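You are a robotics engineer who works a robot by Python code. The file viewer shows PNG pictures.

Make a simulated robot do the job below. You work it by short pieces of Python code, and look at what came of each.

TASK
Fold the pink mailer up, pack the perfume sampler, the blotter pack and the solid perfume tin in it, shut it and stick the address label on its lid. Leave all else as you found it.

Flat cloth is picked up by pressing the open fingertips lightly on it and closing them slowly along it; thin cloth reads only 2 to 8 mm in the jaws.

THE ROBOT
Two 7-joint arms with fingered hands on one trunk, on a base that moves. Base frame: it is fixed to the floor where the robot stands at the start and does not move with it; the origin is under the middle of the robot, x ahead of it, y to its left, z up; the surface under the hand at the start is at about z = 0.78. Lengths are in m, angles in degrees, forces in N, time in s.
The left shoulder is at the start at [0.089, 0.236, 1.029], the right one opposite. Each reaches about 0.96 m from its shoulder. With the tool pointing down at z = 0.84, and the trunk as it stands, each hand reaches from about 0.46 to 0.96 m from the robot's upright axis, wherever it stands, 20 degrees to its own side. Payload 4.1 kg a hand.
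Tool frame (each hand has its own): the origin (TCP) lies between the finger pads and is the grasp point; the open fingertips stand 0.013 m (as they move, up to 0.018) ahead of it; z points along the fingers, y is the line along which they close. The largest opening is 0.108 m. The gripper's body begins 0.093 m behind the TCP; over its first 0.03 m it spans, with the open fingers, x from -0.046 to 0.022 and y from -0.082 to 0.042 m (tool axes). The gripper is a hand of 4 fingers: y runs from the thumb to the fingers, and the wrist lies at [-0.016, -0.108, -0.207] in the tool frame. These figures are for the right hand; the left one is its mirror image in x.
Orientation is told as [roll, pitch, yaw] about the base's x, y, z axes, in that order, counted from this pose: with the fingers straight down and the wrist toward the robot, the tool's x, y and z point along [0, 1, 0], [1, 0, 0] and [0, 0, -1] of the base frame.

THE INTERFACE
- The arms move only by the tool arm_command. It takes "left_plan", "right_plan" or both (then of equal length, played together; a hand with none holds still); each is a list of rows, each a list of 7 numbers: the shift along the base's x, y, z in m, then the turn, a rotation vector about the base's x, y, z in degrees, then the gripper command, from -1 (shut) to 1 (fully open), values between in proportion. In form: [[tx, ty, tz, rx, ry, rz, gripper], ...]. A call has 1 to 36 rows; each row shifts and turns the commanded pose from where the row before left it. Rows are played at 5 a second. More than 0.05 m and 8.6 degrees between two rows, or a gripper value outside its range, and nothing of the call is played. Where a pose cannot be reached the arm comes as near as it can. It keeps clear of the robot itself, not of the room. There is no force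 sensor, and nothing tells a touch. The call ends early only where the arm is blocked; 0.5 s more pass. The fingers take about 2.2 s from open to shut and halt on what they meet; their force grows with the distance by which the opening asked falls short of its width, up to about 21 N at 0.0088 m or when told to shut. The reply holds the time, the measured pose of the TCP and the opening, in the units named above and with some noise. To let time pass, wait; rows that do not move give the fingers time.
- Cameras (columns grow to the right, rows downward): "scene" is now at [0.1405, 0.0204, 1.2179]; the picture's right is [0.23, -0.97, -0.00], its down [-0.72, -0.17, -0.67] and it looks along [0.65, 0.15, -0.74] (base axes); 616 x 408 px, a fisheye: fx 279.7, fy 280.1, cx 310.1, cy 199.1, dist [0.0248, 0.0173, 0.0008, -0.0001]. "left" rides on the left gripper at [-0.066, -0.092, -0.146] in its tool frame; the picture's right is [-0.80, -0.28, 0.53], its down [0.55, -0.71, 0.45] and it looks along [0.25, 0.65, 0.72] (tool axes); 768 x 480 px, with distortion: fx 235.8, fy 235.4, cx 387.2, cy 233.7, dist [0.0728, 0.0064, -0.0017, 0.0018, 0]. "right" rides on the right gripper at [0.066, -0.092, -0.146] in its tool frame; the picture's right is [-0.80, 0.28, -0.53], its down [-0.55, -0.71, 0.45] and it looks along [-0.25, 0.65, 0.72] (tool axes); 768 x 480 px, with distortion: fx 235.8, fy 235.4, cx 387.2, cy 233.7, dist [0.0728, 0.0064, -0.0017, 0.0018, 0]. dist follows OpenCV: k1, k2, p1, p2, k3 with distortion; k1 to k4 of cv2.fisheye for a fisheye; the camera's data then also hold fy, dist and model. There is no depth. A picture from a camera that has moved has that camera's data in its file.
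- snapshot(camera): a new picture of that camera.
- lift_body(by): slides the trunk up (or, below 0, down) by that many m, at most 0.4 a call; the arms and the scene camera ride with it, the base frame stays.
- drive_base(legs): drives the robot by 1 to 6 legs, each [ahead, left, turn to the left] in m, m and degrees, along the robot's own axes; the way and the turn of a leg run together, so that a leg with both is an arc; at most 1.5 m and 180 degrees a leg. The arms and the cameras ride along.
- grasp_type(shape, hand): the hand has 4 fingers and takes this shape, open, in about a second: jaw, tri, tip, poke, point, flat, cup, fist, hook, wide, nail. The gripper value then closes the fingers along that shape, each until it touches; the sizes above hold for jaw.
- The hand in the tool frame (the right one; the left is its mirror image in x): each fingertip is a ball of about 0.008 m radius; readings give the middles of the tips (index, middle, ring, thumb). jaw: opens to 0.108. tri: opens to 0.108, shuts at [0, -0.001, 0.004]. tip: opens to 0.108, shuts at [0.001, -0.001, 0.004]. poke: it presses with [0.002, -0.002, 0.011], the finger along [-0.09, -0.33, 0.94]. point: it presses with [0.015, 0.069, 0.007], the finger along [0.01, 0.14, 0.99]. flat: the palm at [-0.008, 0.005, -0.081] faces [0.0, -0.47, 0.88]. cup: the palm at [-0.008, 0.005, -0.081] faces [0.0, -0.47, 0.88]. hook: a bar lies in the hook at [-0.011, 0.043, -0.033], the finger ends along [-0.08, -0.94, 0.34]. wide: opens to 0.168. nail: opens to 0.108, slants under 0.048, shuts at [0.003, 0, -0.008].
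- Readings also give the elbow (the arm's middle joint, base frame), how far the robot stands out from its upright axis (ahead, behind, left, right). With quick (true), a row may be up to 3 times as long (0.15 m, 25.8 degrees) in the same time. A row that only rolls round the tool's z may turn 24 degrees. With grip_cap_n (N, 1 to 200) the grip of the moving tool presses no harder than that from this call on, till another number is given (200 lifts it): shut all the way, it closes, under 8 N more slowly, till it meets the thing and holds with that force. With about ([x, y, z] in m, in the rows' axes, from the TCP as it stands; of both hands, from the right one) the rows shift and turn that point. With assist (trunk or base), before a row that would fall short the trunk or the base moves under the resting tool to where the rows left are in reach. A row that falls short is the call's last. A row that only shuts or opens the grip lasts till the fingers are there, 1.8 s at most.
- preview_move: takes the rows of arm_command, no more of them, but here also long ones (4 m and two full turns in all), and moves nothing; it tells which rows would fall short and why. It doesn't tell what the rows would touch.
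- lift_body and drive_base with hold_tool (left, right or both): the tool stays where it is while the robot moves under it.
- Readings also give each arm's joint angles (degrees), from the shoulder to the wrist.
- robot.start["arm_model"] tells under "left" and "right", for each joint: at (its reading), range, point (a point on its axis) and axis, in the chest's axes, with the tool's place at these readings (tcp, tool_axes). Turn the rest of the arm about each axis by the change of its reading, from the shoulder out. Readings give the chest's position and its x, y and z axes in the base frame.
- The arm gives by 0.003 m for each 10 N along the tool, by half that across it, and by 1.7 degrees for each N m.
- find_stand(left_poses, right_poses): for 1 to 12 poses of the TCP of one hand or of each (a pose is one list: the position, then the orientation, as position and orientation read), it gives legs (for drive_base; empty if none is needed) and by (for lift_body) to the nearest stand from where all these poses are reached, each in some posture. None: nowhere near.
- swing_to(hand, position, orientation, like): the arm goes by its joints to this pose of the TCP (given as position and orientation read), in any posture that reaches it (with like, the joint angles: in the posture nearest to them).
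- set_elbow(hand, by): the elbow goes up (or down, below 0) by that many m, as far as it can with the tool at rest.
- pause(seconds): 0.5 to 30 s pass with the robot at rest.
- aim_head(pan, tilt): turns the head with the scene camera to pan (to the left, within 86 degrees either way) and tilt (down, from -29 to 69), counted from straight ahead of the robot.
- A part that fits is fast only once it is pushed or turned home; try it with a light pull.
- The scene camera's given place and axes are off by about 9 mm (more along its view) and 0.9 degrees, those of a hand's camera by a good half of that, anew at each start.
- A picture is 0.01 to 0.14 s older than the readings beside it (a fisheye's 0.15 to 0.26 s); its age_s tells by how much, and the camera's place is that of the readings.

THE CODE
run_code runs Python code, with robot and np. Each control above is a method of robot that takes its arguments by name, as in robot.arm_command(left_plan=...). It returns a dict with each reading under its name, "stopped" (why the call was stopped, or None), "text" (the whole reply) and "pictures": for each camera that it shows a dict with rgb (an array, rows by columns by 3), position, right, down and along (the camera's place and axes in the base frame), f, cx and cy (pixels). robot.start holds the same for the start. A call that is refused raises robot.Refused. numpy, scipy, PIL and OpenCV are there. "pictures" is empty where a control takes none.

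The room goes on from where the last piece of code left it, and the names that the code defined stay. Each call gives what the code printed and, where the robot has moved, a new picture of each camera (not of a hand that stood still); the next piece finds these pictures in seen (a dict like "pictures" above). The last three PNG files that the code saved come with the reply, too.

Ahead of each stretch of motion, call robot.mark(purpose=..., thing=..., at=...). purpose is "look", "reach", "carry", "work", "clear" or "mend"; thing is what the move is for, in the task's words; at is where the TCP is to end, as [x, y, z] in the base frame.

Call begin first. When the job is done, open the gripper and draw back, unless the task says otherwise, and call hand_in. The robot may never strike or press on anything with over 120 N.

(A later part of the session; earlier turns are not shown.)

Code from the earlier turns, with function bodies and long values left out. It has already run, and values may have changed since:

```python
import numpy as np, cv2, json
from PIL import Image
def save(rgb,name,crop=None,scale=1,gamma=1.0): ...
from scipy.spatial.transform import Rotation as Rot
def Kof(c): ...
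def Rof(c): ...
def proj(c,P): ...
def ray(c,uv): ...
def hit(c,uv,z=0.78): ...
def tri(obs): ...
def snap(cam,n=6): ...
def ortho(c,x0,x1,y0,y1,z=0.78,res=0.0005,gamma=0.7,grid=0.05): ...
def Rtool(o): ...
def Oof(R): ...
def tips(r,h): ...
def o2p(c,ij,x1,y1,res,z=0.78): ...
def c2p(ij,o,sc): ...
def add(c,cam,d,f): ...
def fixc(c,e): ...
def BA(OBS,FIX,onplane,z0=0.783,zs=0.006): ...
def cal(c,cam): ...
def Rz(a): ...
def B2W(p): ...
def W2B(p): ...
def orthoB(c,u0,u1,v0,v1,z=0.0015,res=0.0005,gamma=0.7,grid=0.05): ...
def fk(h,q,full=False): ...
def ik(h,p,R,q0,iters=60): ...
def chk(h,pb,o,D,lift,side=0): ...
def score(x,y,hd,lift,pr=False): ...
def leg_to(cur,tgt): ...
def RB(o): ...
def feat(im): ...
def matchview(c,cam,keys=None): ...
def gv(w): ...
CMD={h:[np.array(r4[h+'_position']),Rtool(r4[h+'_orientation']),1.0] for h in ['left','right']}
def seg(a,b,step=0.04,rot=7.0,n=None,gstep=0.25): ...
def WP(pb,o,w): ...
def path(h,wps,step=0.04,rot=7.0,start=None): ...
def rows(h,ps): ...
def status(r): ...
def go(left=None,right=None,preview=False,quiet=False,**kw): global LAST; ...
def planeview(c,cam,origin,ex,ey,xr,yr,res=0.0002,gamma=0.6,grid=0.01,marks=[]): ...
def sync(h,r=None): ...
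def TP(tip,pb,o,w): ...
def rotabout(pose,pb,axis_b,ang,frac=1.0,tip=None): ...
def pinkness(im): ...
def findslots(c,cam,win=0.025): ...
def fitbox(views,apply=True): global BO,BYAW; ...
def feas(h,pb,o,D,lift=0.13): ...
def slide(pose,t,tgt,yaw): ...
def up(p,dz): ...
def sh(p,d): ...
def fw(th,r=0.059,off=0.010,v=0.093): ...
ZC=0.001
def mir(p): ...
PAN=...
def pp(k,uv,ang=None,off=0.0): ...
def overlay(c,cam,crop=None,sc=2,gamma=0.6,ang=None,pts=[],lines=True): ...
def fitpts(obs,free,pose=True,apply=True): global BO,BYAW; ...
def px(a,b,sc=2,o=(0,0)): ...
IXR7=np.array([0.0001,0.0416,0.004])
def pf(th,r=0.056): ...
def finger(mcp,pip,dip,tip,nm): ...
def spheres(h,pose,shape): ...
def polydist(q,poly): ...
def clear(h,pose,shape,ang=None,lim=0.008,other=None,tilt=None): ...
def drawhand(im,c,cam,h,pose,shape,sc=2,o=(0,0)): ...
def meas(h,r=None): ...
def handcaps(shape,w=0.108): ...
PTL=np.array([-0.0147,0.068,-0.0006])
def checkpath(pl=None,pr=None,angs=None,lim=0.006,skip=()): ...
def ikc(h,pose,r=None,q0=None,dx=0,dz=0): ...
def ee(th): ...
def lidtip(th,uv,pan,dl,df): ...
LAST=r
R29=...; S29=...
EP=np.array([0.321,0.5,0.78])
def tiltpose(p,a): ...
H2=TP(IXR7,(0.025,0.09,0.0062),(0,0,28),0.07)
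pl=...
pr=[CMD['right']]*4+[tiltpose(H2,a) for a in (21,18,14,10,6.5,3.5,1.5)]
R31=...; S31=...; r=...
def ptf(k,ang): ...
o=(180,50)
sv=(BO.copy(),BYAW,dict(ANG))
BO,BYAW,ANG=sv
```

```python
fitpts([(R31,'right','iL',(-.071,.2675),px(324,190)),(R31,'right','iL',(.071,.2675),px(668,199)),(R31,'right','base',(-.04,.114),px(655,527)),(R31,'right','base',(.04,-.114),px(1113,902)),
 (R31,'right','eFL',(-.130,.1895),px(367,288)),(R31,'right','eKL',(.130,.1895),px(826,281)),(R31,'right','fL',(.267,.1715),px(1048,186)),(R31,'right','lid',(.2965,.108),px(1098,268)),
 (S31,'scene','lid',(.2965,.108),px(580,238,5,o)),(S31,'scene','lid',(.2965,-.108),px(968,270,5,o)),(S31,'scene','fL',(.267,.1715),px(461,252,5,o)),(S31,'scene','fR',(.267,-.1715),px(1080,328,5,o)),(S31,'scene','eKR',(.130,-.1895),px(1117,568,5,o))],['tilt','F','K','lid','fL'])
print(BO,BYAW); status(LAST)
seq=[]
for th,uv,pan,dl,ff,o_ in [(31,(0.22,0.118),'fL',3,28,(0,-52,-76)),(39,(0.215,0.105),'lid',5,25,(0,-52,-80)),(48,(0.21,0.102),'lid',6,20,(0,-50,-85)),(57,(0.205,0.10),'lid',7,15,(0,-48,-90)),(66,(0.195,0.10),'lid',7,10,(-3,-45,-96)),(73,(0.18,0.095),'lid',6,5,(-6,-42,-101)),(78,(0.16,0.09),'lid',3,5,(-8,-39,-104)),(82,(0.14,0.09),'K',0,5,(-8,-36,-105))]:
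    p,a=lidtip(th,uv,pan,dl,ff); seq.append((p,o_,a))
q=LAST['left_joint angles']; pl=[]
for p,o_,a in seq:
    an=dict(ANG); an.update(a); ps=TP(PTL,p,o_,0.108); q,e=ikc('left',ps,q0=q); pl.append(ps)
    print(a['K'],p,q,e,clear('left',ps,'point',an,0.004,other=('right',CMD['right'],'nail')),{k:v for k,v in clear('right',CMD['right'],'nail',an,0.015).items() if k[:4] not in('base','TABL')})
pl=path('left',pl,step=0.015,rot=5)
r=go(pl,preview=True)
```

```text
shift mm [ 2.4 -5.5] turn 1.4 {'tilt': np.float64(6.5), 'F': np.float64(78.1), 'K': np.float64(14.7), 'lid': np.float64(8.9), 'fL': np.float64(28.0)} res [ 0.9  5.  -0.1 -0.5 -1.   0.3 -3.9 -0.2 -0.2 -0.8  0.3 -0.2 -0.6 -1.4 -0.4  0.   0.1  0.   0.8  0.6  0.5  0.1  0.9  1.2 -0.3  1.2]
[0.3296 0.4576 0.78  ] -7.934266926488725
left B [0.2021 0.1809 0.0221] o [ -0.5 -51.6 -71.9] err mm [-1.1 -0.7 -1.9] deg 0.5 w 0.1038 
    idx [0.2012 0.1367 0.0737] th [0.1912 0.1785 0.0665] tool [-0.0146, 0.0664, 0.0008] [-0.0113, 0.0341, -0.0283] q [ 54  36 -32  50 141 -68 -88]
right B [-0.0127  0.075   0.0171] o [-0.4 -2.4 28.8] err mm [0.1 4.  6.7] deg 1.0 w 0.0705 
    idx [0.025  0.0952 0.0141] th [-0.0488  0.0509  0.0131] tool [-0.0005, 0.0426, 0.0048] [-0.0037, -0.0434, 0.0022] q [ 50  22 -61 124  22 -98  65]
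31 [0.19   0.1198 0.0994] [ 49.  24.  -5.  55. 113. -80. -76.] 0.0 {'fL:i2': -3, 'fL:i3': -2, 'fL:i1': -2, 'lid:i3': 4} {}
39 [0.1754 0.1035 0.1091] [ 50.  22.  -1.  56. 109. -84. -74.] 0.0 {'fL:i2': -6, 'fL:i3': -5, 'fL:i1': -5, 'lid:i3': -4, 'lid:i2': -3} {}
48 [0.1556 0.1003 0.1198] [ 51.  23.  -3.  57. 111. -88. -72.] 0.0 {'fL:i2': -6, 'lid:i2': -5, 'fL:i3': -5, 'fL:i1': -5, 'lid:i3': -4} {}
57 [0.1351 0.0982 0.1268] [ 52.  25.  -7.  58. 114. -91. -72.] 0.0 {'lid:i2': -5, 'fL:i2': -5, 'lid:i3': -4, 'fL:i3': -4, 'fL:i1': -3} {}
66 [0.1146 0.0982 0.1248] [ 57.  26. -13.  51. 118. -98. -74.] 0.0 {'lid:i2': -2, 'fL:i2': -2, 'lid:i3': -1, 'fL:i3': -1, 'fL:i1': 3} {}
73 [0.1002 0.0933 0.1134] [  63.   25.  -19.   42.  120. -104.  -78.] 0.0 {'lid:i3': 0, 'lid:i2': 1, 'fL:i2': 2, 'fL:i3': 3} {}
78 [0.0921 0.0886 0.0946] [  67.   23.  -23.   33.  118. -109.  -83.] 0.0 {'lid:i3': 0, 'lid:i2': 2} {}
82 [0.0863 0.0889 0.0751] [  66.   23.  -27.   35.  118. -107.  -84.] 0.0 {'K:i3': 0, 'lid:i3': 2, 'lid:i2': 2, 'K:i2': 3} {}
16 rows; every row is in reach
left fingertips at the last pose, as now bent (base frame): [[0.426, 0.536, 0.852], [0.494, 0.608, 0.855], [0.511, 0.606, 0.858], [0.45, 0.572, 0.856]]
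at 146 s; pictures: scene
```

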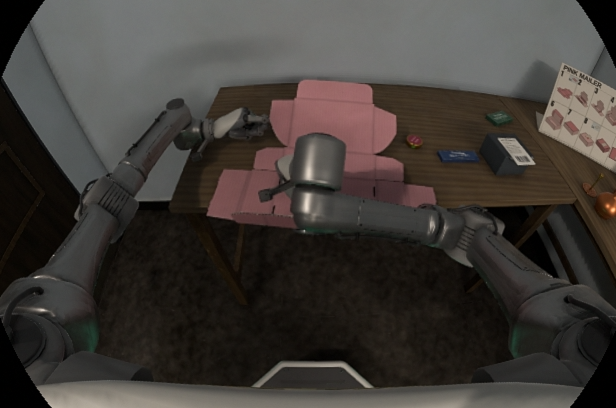

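```python
pl=path('left',[TP(PTL,p,o_,0.108) for p,o_,a in seq[:5]],step=0.015,rot=5)
robot.mark(purpose="work",thing="back wall and lid of the pink mailer",at=pl[-1][0].tolist())
r=go(pl,[tiltpose(H2,1),tiltpose(H2,0.5)])
R32=snap('right',3);L32=snap('left',3);S32=snap('scene',4)
ANG.update(tilt=3,K=58,lid=18,fL=20)
Image.fromarray(overlay(S32,'scene',(180,50,460,250),5)).save('a.png'); Image.fromarray(overlay(R32,'right')).save('b.png')
```

```text
left B [0.1323 0.1432 0.0746] o [ -3.6 -44.8 -95.7] err mm [-1.8 -0.3 -1.1] deg 0.5 w 0.0001 
    idx [0.1116 0.0969 0.1259] th [0.1225 0.1404 0.1192] tool [-0.0161, 0.0703, -0.0015] [-0.0113, 0.0341, -0.0283] q [ 63  35 -38  50 141 -89 -81]
right B [-0.0122  0.0743  0.0132] o [-0.2 -0.7 29.1] err mm [0.4 3.2 2.9] deg 0.6 w 0.0705 
    idx [0.0295 0.0975 0.0109] th [-0.0474  0.0499  0.0116] tool [0.0, 0.0477, 0.0029] [-0.0042, -0.0427, 0.0011] q [ 50  23 -60 124  24 -98  65]
at 149 s; pictures: scene, left, a.png, b.png
```

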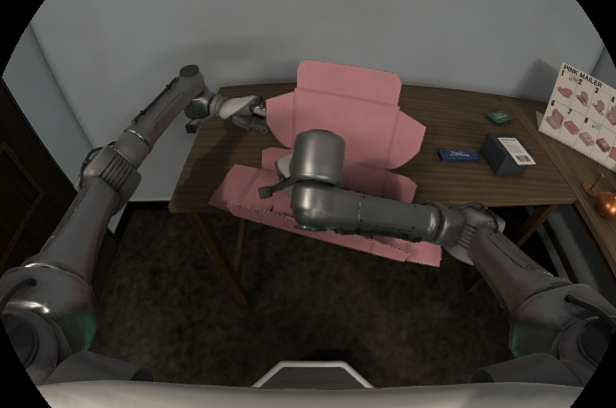

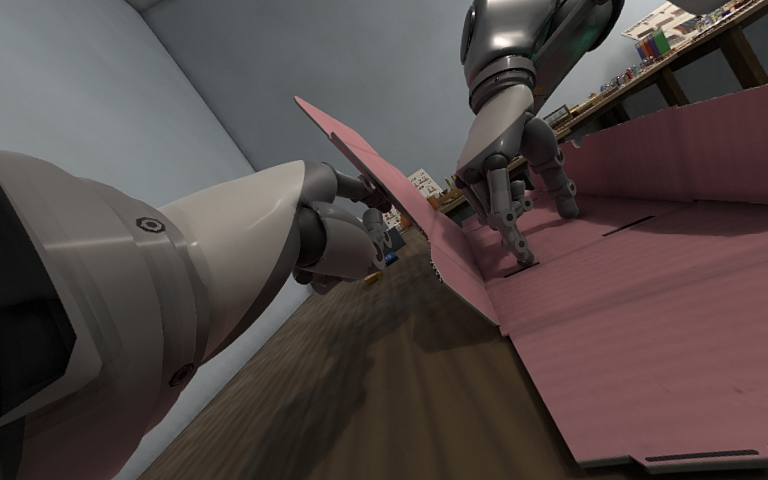

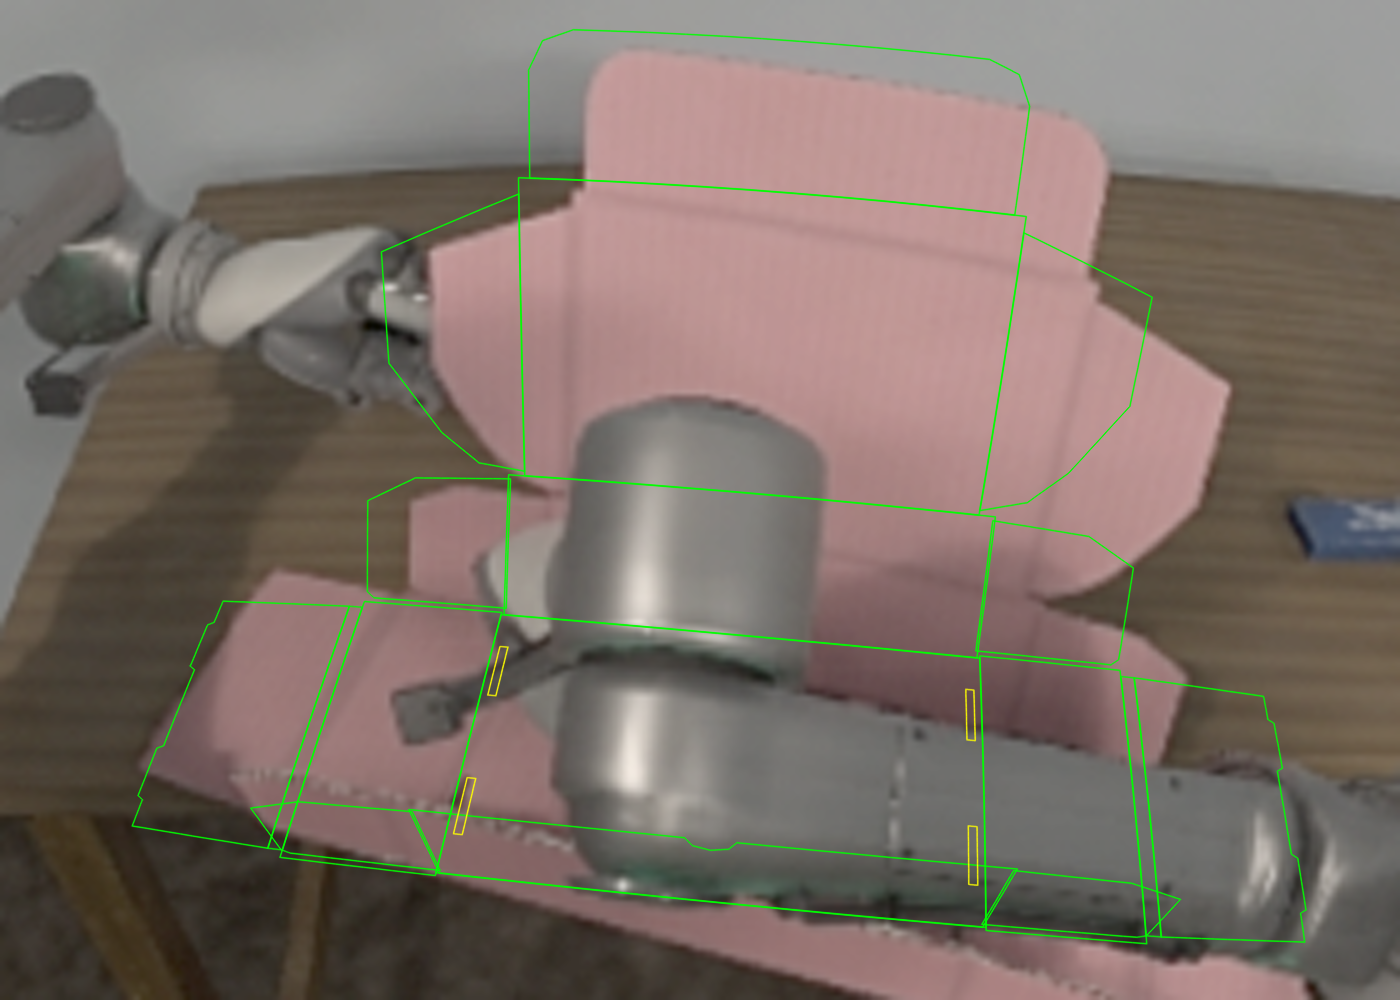

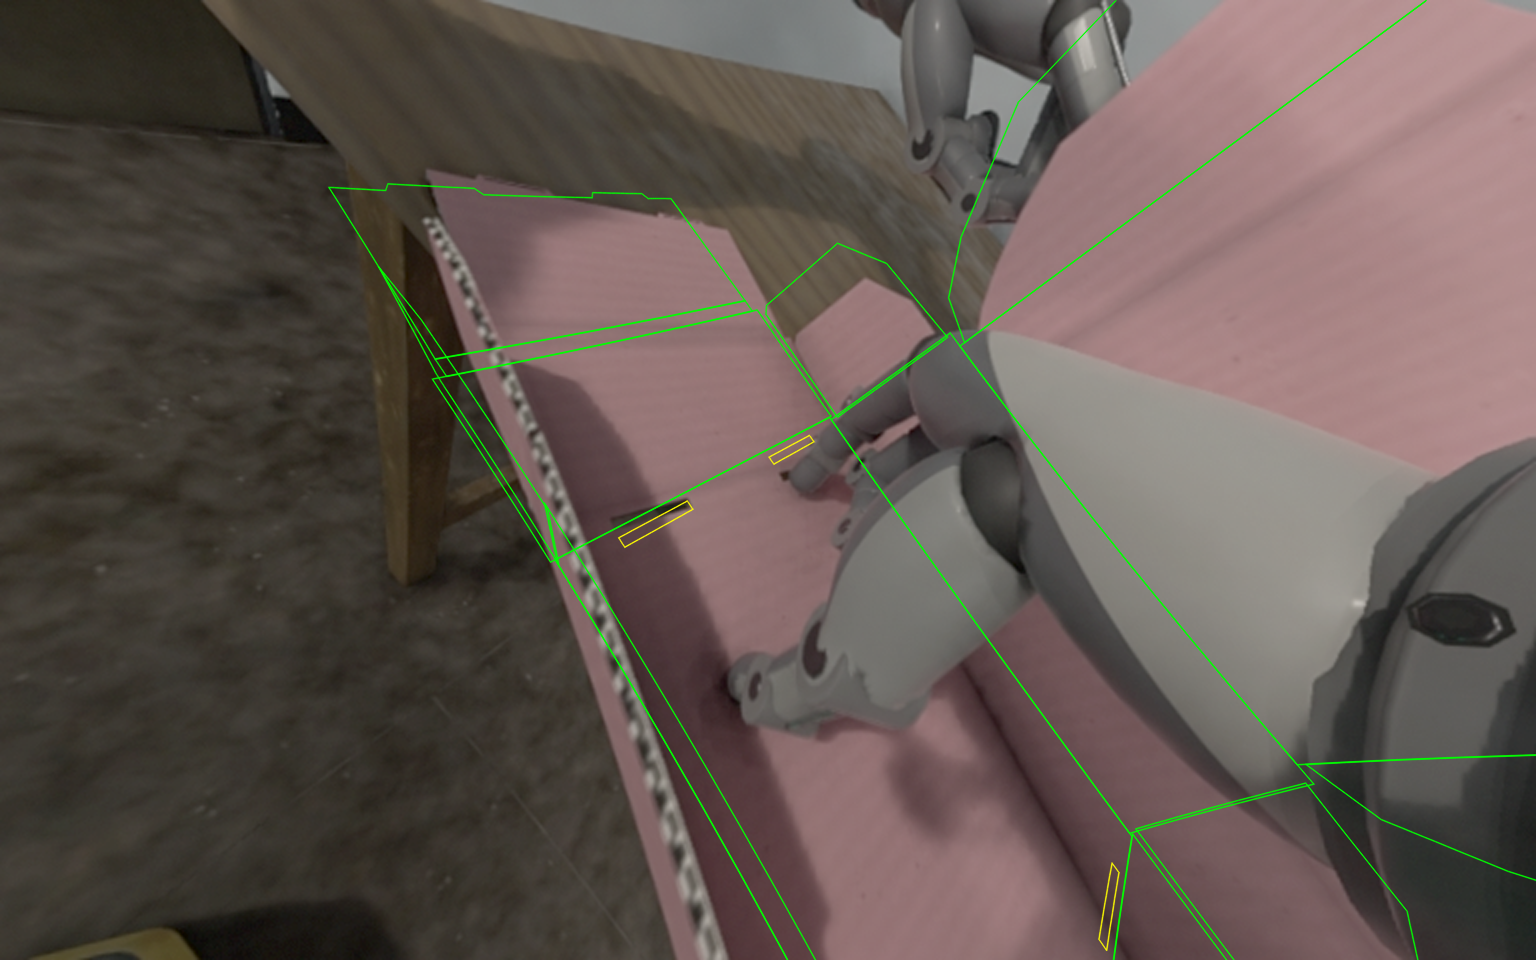

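```python
ANG.update(tilt=0.5,K=50,lid=15,fL=10)
fitpts([(R32,'right','iL',(-.071,.2675),px(426,170)),(R32,'right','iL',(.071,.2675),px(729,231)),(R32,'right','base',(-.04,.114),px(650,512)),
 (R32,'right','eFL',(-.130,.1895),px(428,220)),(R32,'right','eKL',(.130,.1895),px(865,279)),
 (S32,'scene','lid',(.2965,.108),px(577,193,5,o)),(S32,'scene','lid',(.2965,-.108),px(1095,281,5,o)),(S32,'scene','fL',(.267,.1715),px(430,253,5,o)),(S32,'scene','fR',(.267,-.1715),px(1230,387,5,o)),(S32,'scene','eKR',(.130,-.1895),px(1186,678,5,o)),(S32,'scene','iL',(-.071,.2675),px(140,765,5,o)),(S32,'scene','iR',(-.071,-.2675),(440,266)),(L32,'left','iL',(.071,.2675),(578,462))],['tilt','F','K','lid','fL'])
print(BO,BYAW); status(LAST)
Image.fromarray(overlay(S32,'scene',(180,50,460,280),5)).save('a.png'); Image.fromarray(overlay(L32,'left')).save('b.png')
def com(ang=None):
    A=0;C=np.zeros(3)
    for k in PAN:
        p=np.array(PAN[k][3],np.float32); m=cv2.moments((p*1000).reshape(-1,1,2)); a=abs(m['m00']); c=np.array([m['m10'],m['m01']])/m['m00']/1000
        A+=a; C+=a*pp(k,c,ang)[0]
    return C/A
print('com',com(),B2W(com()),'tips',tips(LAST,'right')[[0,3]])
```

```text
shift mm [-24.7   2. ] turn -11.3 {'tilt': np.float64(1.7), 'F': np.float64(78.4), 'K': np.float64(70.4), 'lid': np.float64(6.2), 'fL': np.float64(21.3)} res [-2.5  4.3 -2.6  0.7 -0.8  1.3 -0.   0.2  0.7 -1.3  0.6 -0.4 -0.1  0.7  0.   0.   0.2  0.3  0.  -0.5 -0.3  1.9 -2.   1.6 -1.8  1.9]
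[0.3049 0.4596 0.78  ] -19.254966966806432
left B [0.1256 0.1727 0.0746] o [ -3.6 -44.8 -84.3] err mm [-1.7 -0.6 -1.1] deg 0.5 w 0.0001 
    idx [0.1144 0.1232 0.1259] th [0.1165 0.168  0.1192] tool [-0.0161, 0.0703, -0.0015] [-0.0113, 0.0341, -0.0283] q [ 63  35 -38  50 141 -89 -81]
right B [-0.0025  0.0768  0.0132] o [-0.2 -0.7 40.5] err mm [-0.3  3.2  2.9] deg 0.6 w 0.0705 
    idx [0.0338 0.1077 0.0109] th [-0.0323  0.0459  0.0116] tool [0.0, 0.0477, 0.0029] [-0.0042, -0.0427, 0.0011] q [ 50  23 -60 124  24 -98  65]
com [ 0.0369 -0.0007  0.0614] [0.3395 0.4468 0.8414] tips [[0.3723 0.5502 0.7909]
 [0.2895 0.5135 0.7916]]
at 149 s; pictures: a.png, b.png
```

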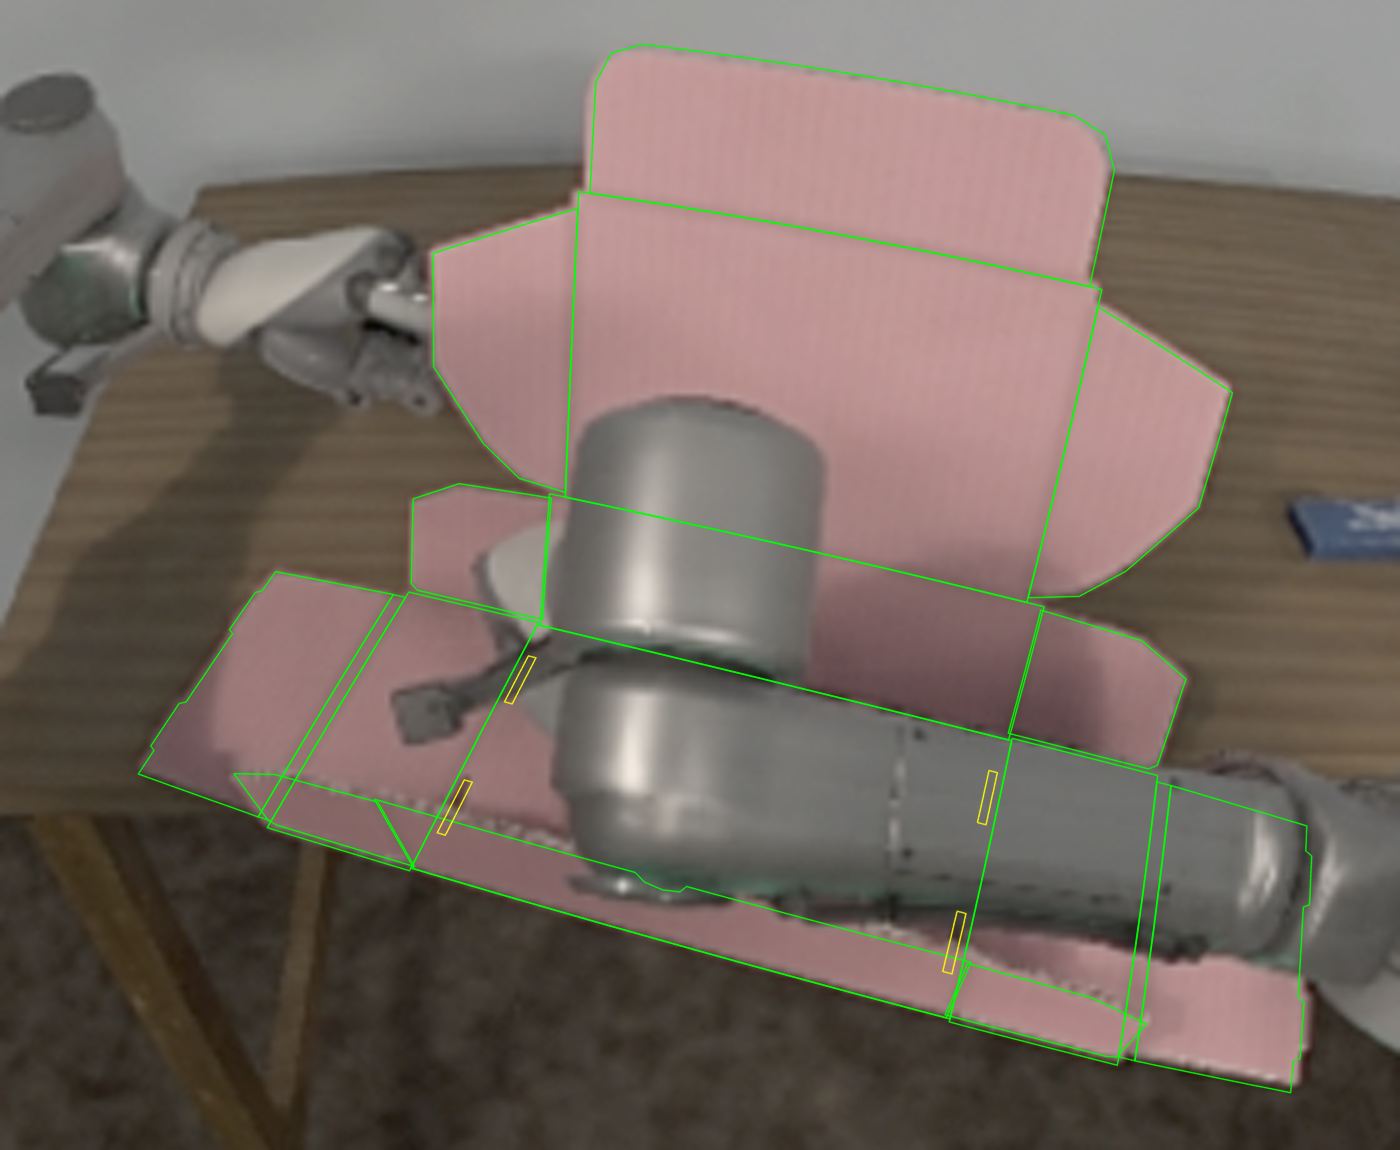

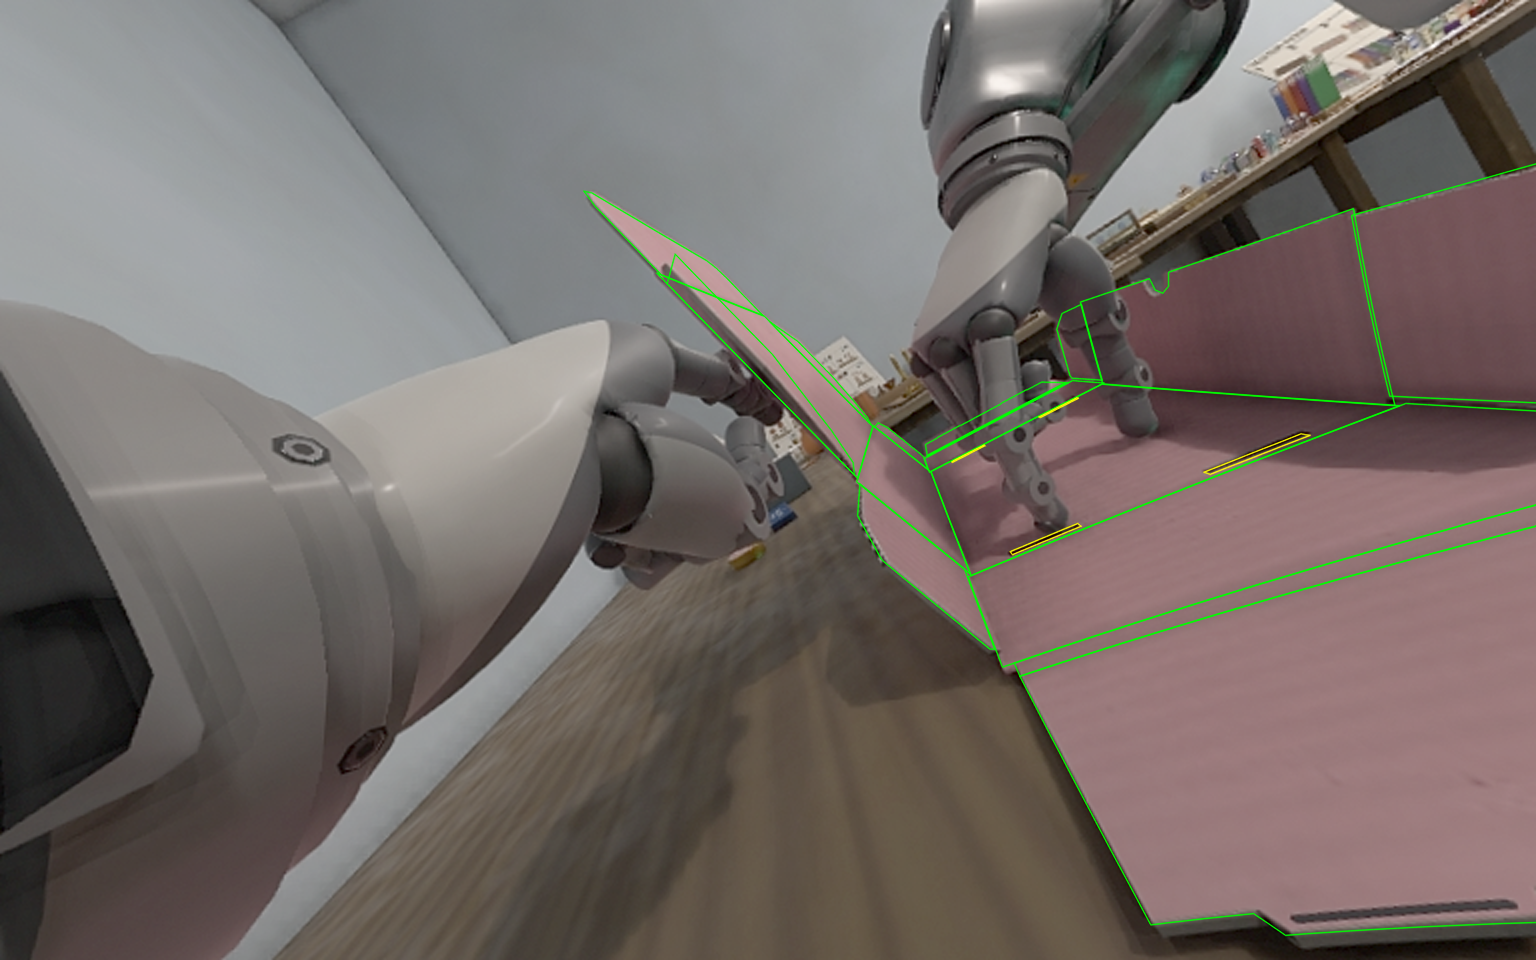

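```python
pl=[]
for th,pit,yaw in [(60,-45,-80),(50,-46,-75),(40,-46,-70),(30,-45,-66),(22,-43,-62)]:
    p,a=lidtip(th,(0.215,0.13),'fL',3,10); pl.append(TP(PTL,p,(0,pit,yaw),0.108))
pl=path('left',pl+[TP(PTL,(0.21,0.215,0.075),(0,-35,-60),0.108)],step=0.025)
pr=[up(CMD['right'],-0.002)]
r=go(pl,pr,preview=True)
if 'would fall short' not in r['text']:
    robot.mark(purpose="mend",thing="pink mailer",at=pl[-1][0].tolist())
    r=go(pl,pr)
    R33=snap('right',3);L33=snap('left',3);S33=snap('scene',4)
    ANG.update(K=28,lid=0,fL=5)
    Image.fromarray(overlay(S33,'scene',(180,50,460,280),5)).save('a.png'); Image.fromarray(overlay(L33,'left')).save('b.png')
```

```text
10 rows; every row is in reach
left fingertips at the last pose, as now bent (base frame): [[0.572, 0.592, 0.855], [0.58, 0.694, 0.86], [0.594, 0.702, 0.865], [0.568, 0.638, 0.858]]
right fingertips at the last pose, as now bent (base frame): [[0.372, 0.55, 0.787], [0.328, 0.522, 0.84], [0.33, 0.505, 0.848], [0.29, 0.513, 0.787]]
left B [0.1938 0.2714 0.035 ] o [ -0.1 -34.8 -60. ] err mm [-1.2  1.1 -0.5] deg 0.2 w 0.0001 
    idx [0.2092 0.2158 0.0734] th [0.19   0.2556 0.0777] tool [-0.0145, 0.0678, 0.0004] [-0.0113, 0.0341, -0.0283] q [ 62  40 -41  50 132 -67 -78]
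right B [-0.0013  0.077   0.0163] o [ 0.  -0.4 40.2] err mm [1.  3.5 8. ] deg 0.3 w 0.0705 
    idx [0.0301 0.104  0.013 ] th [-0.0317  0.0473  0.0137] tool [0.0004, 0.0414, 0.0036] [-0.0031, -0.0425, 0.0023] q [ 50  22 -60 123  25 -98  65]
at 152 s; pictures: scene, left, a.png, b.png
```

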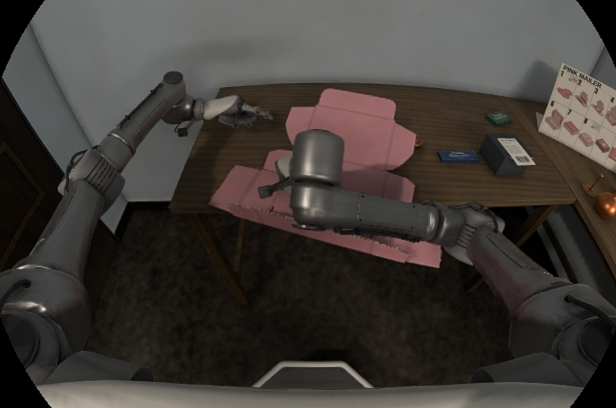

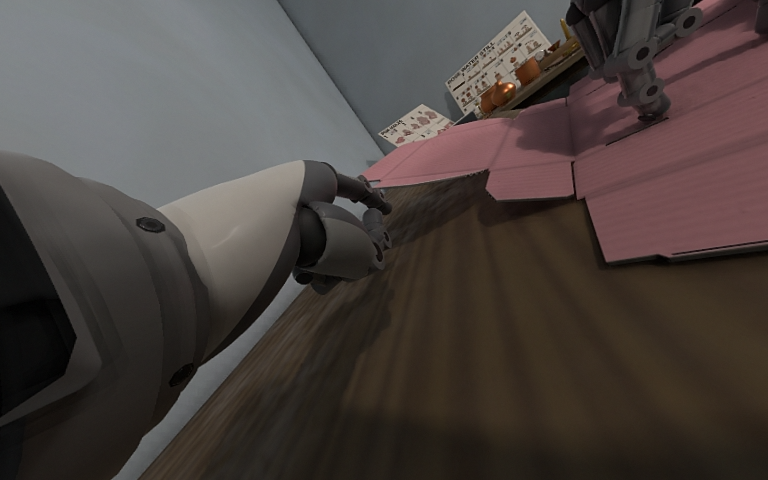

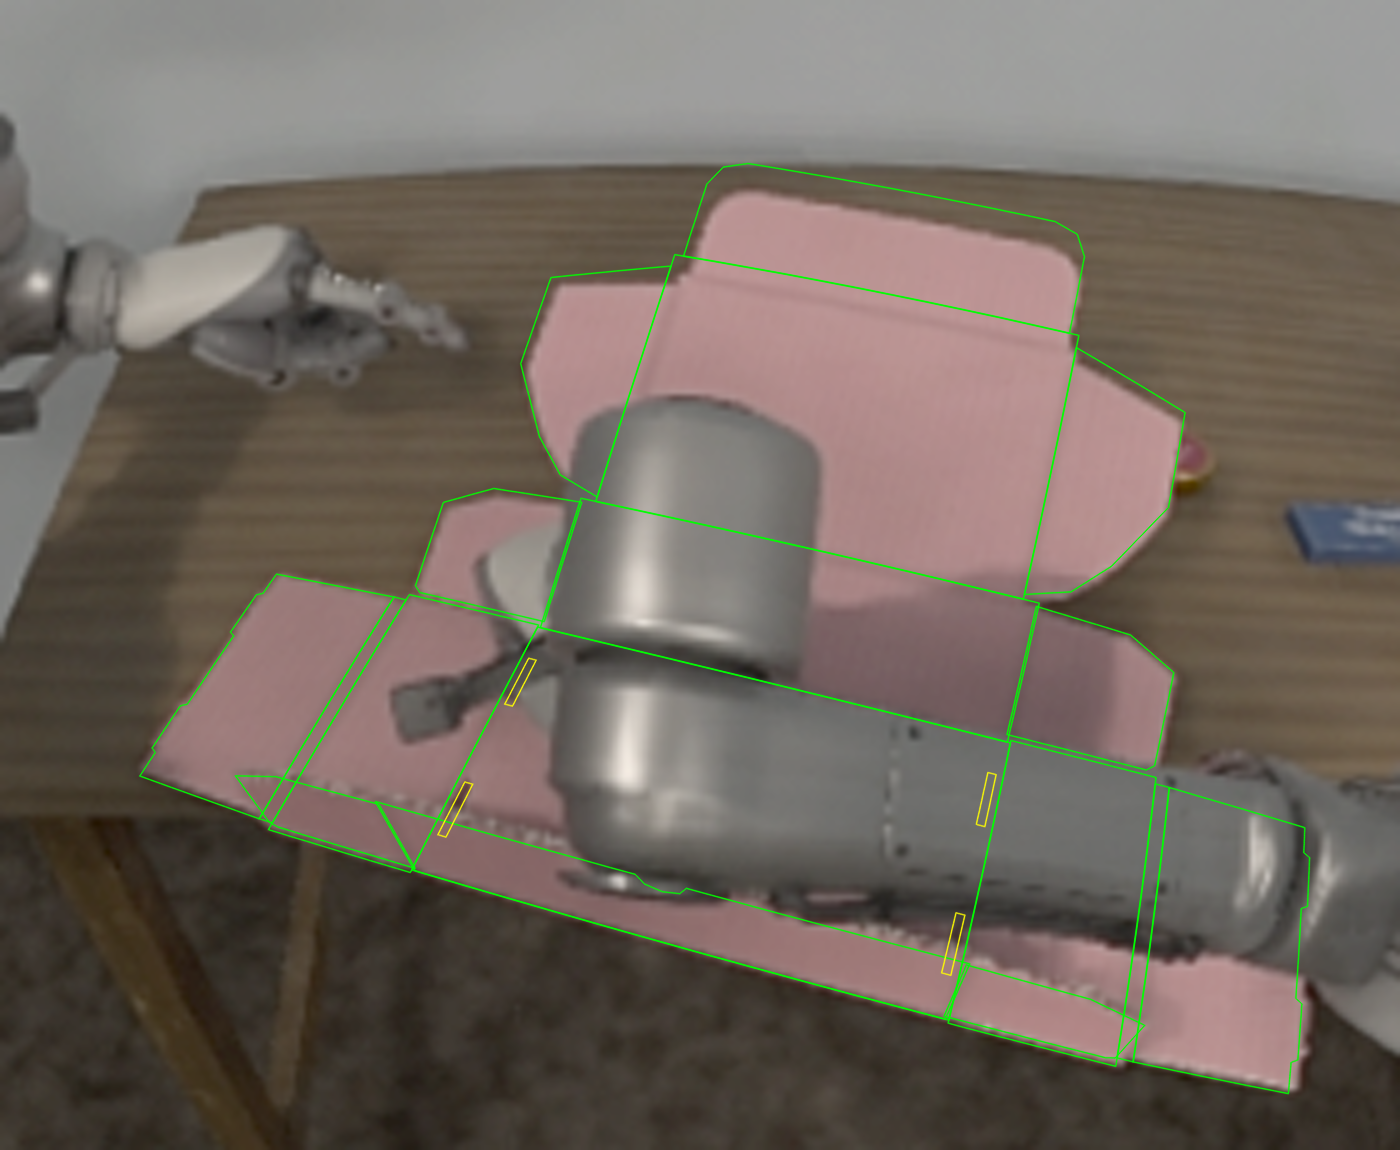

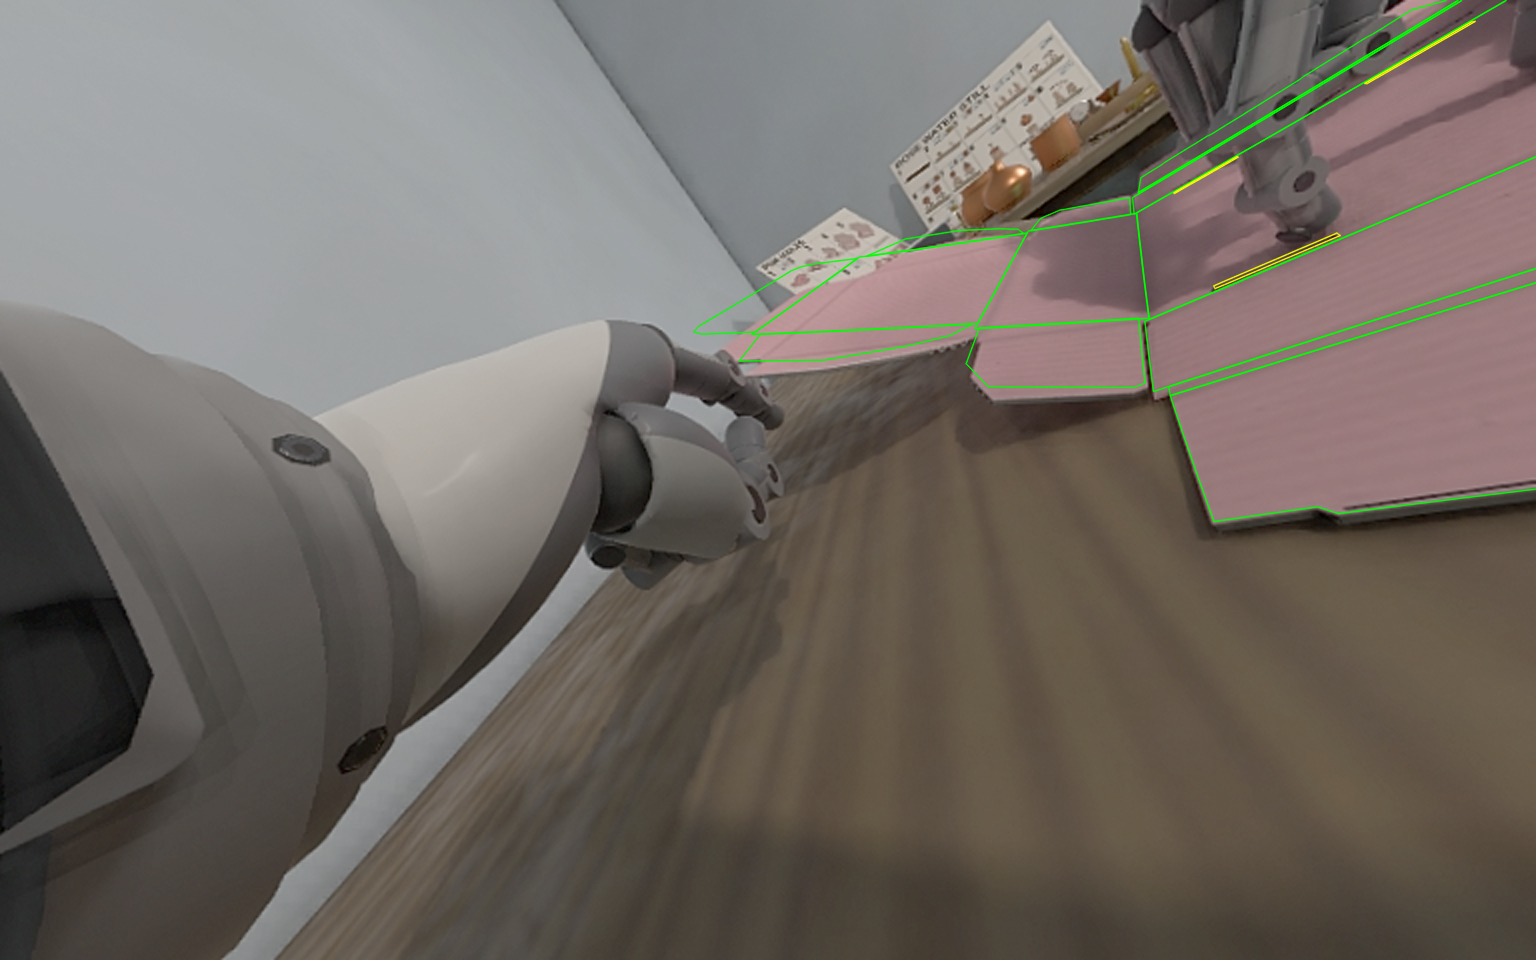

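```python
cs=robot.snapshot(camera='scene')['pictures']['scene']; cl=robot.snapshot(camera='left')['pictures']['left']; r_=robot.snapshot(camera='right'); cr=r_['pictures']['right']
save(overlay(cs,'scene',sc=2),'a.png') if False else None
from PIL import Image
Image.fromarray(overlay(cs,'scene',sc=2)).save('a.png'); Image.fromarray(overlay(cl,'left',sc=1.5)).save('b.png'); Image.fromarray(overlay(cr,'right',sc=1.5)).save('c.png')
print(LAST['text'])
```

```text
time: 151.6
left_position: [0.5774, 0.6519, 0.815]
left_orientation: [-0.1, -34.8, -79.3]
left_grip_width: 0.0001
left_shape: point
left_fingertips: [[-0.0145, 0.0678, 0.0004], [0.0109, -0.008, -0.0605], [0.0266, -0.0104, -0.0676], [-0.0113, 0.0341, -0.0283]]
left_joint angles: [61.6, 40.5, -41.1, 50.3, 131.7, -66.8, -77.5]
left_elbow: [0.2136, 0.8947, 0.979]
right_position: [0.3291, 0.5327, 0.7963]
right_orientation: [0.0, -0.4, 20.9]
right_grip_width: 0.0705
right_shape: nail
right_fingertips: [[0.0004, 0.0414, 0.0036], [-0.0099, -0.0041, -0.0512], [-0.0271, -0.0077, -0.0581], [-0.0031, -0.0425, 0.0023]]
right_joint angles: [50.5, 22.5, -60.4, 123.1, 24.7, -97.9, 64.8]
right_elbow: [0.1768, 0.1729, 0.8616]
left joints allow a turn about the tool's z of: [10.0, -50.0]
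right joints allow a turn about the tool's z of: [30.0, -250.0]
trunk travel left (down, up): [-0.577, 0.363]
robot x, y, heading: [-0.2103, 0.497, -1.1]
stands out: [0.826, 0.289, 0.486, 0.385]
chest position: [-0.2064, 0.496, 1.0726]
chest axes: [[0.9998, -0.0201, -0.0036], [0.0201, 0.9998, -0.0009], [0.0036, 0.0008, 1.0]]
head pan, tilt: [0.0, 48.1]
at 152 s; pictures: a.png, b.png, c.png
```

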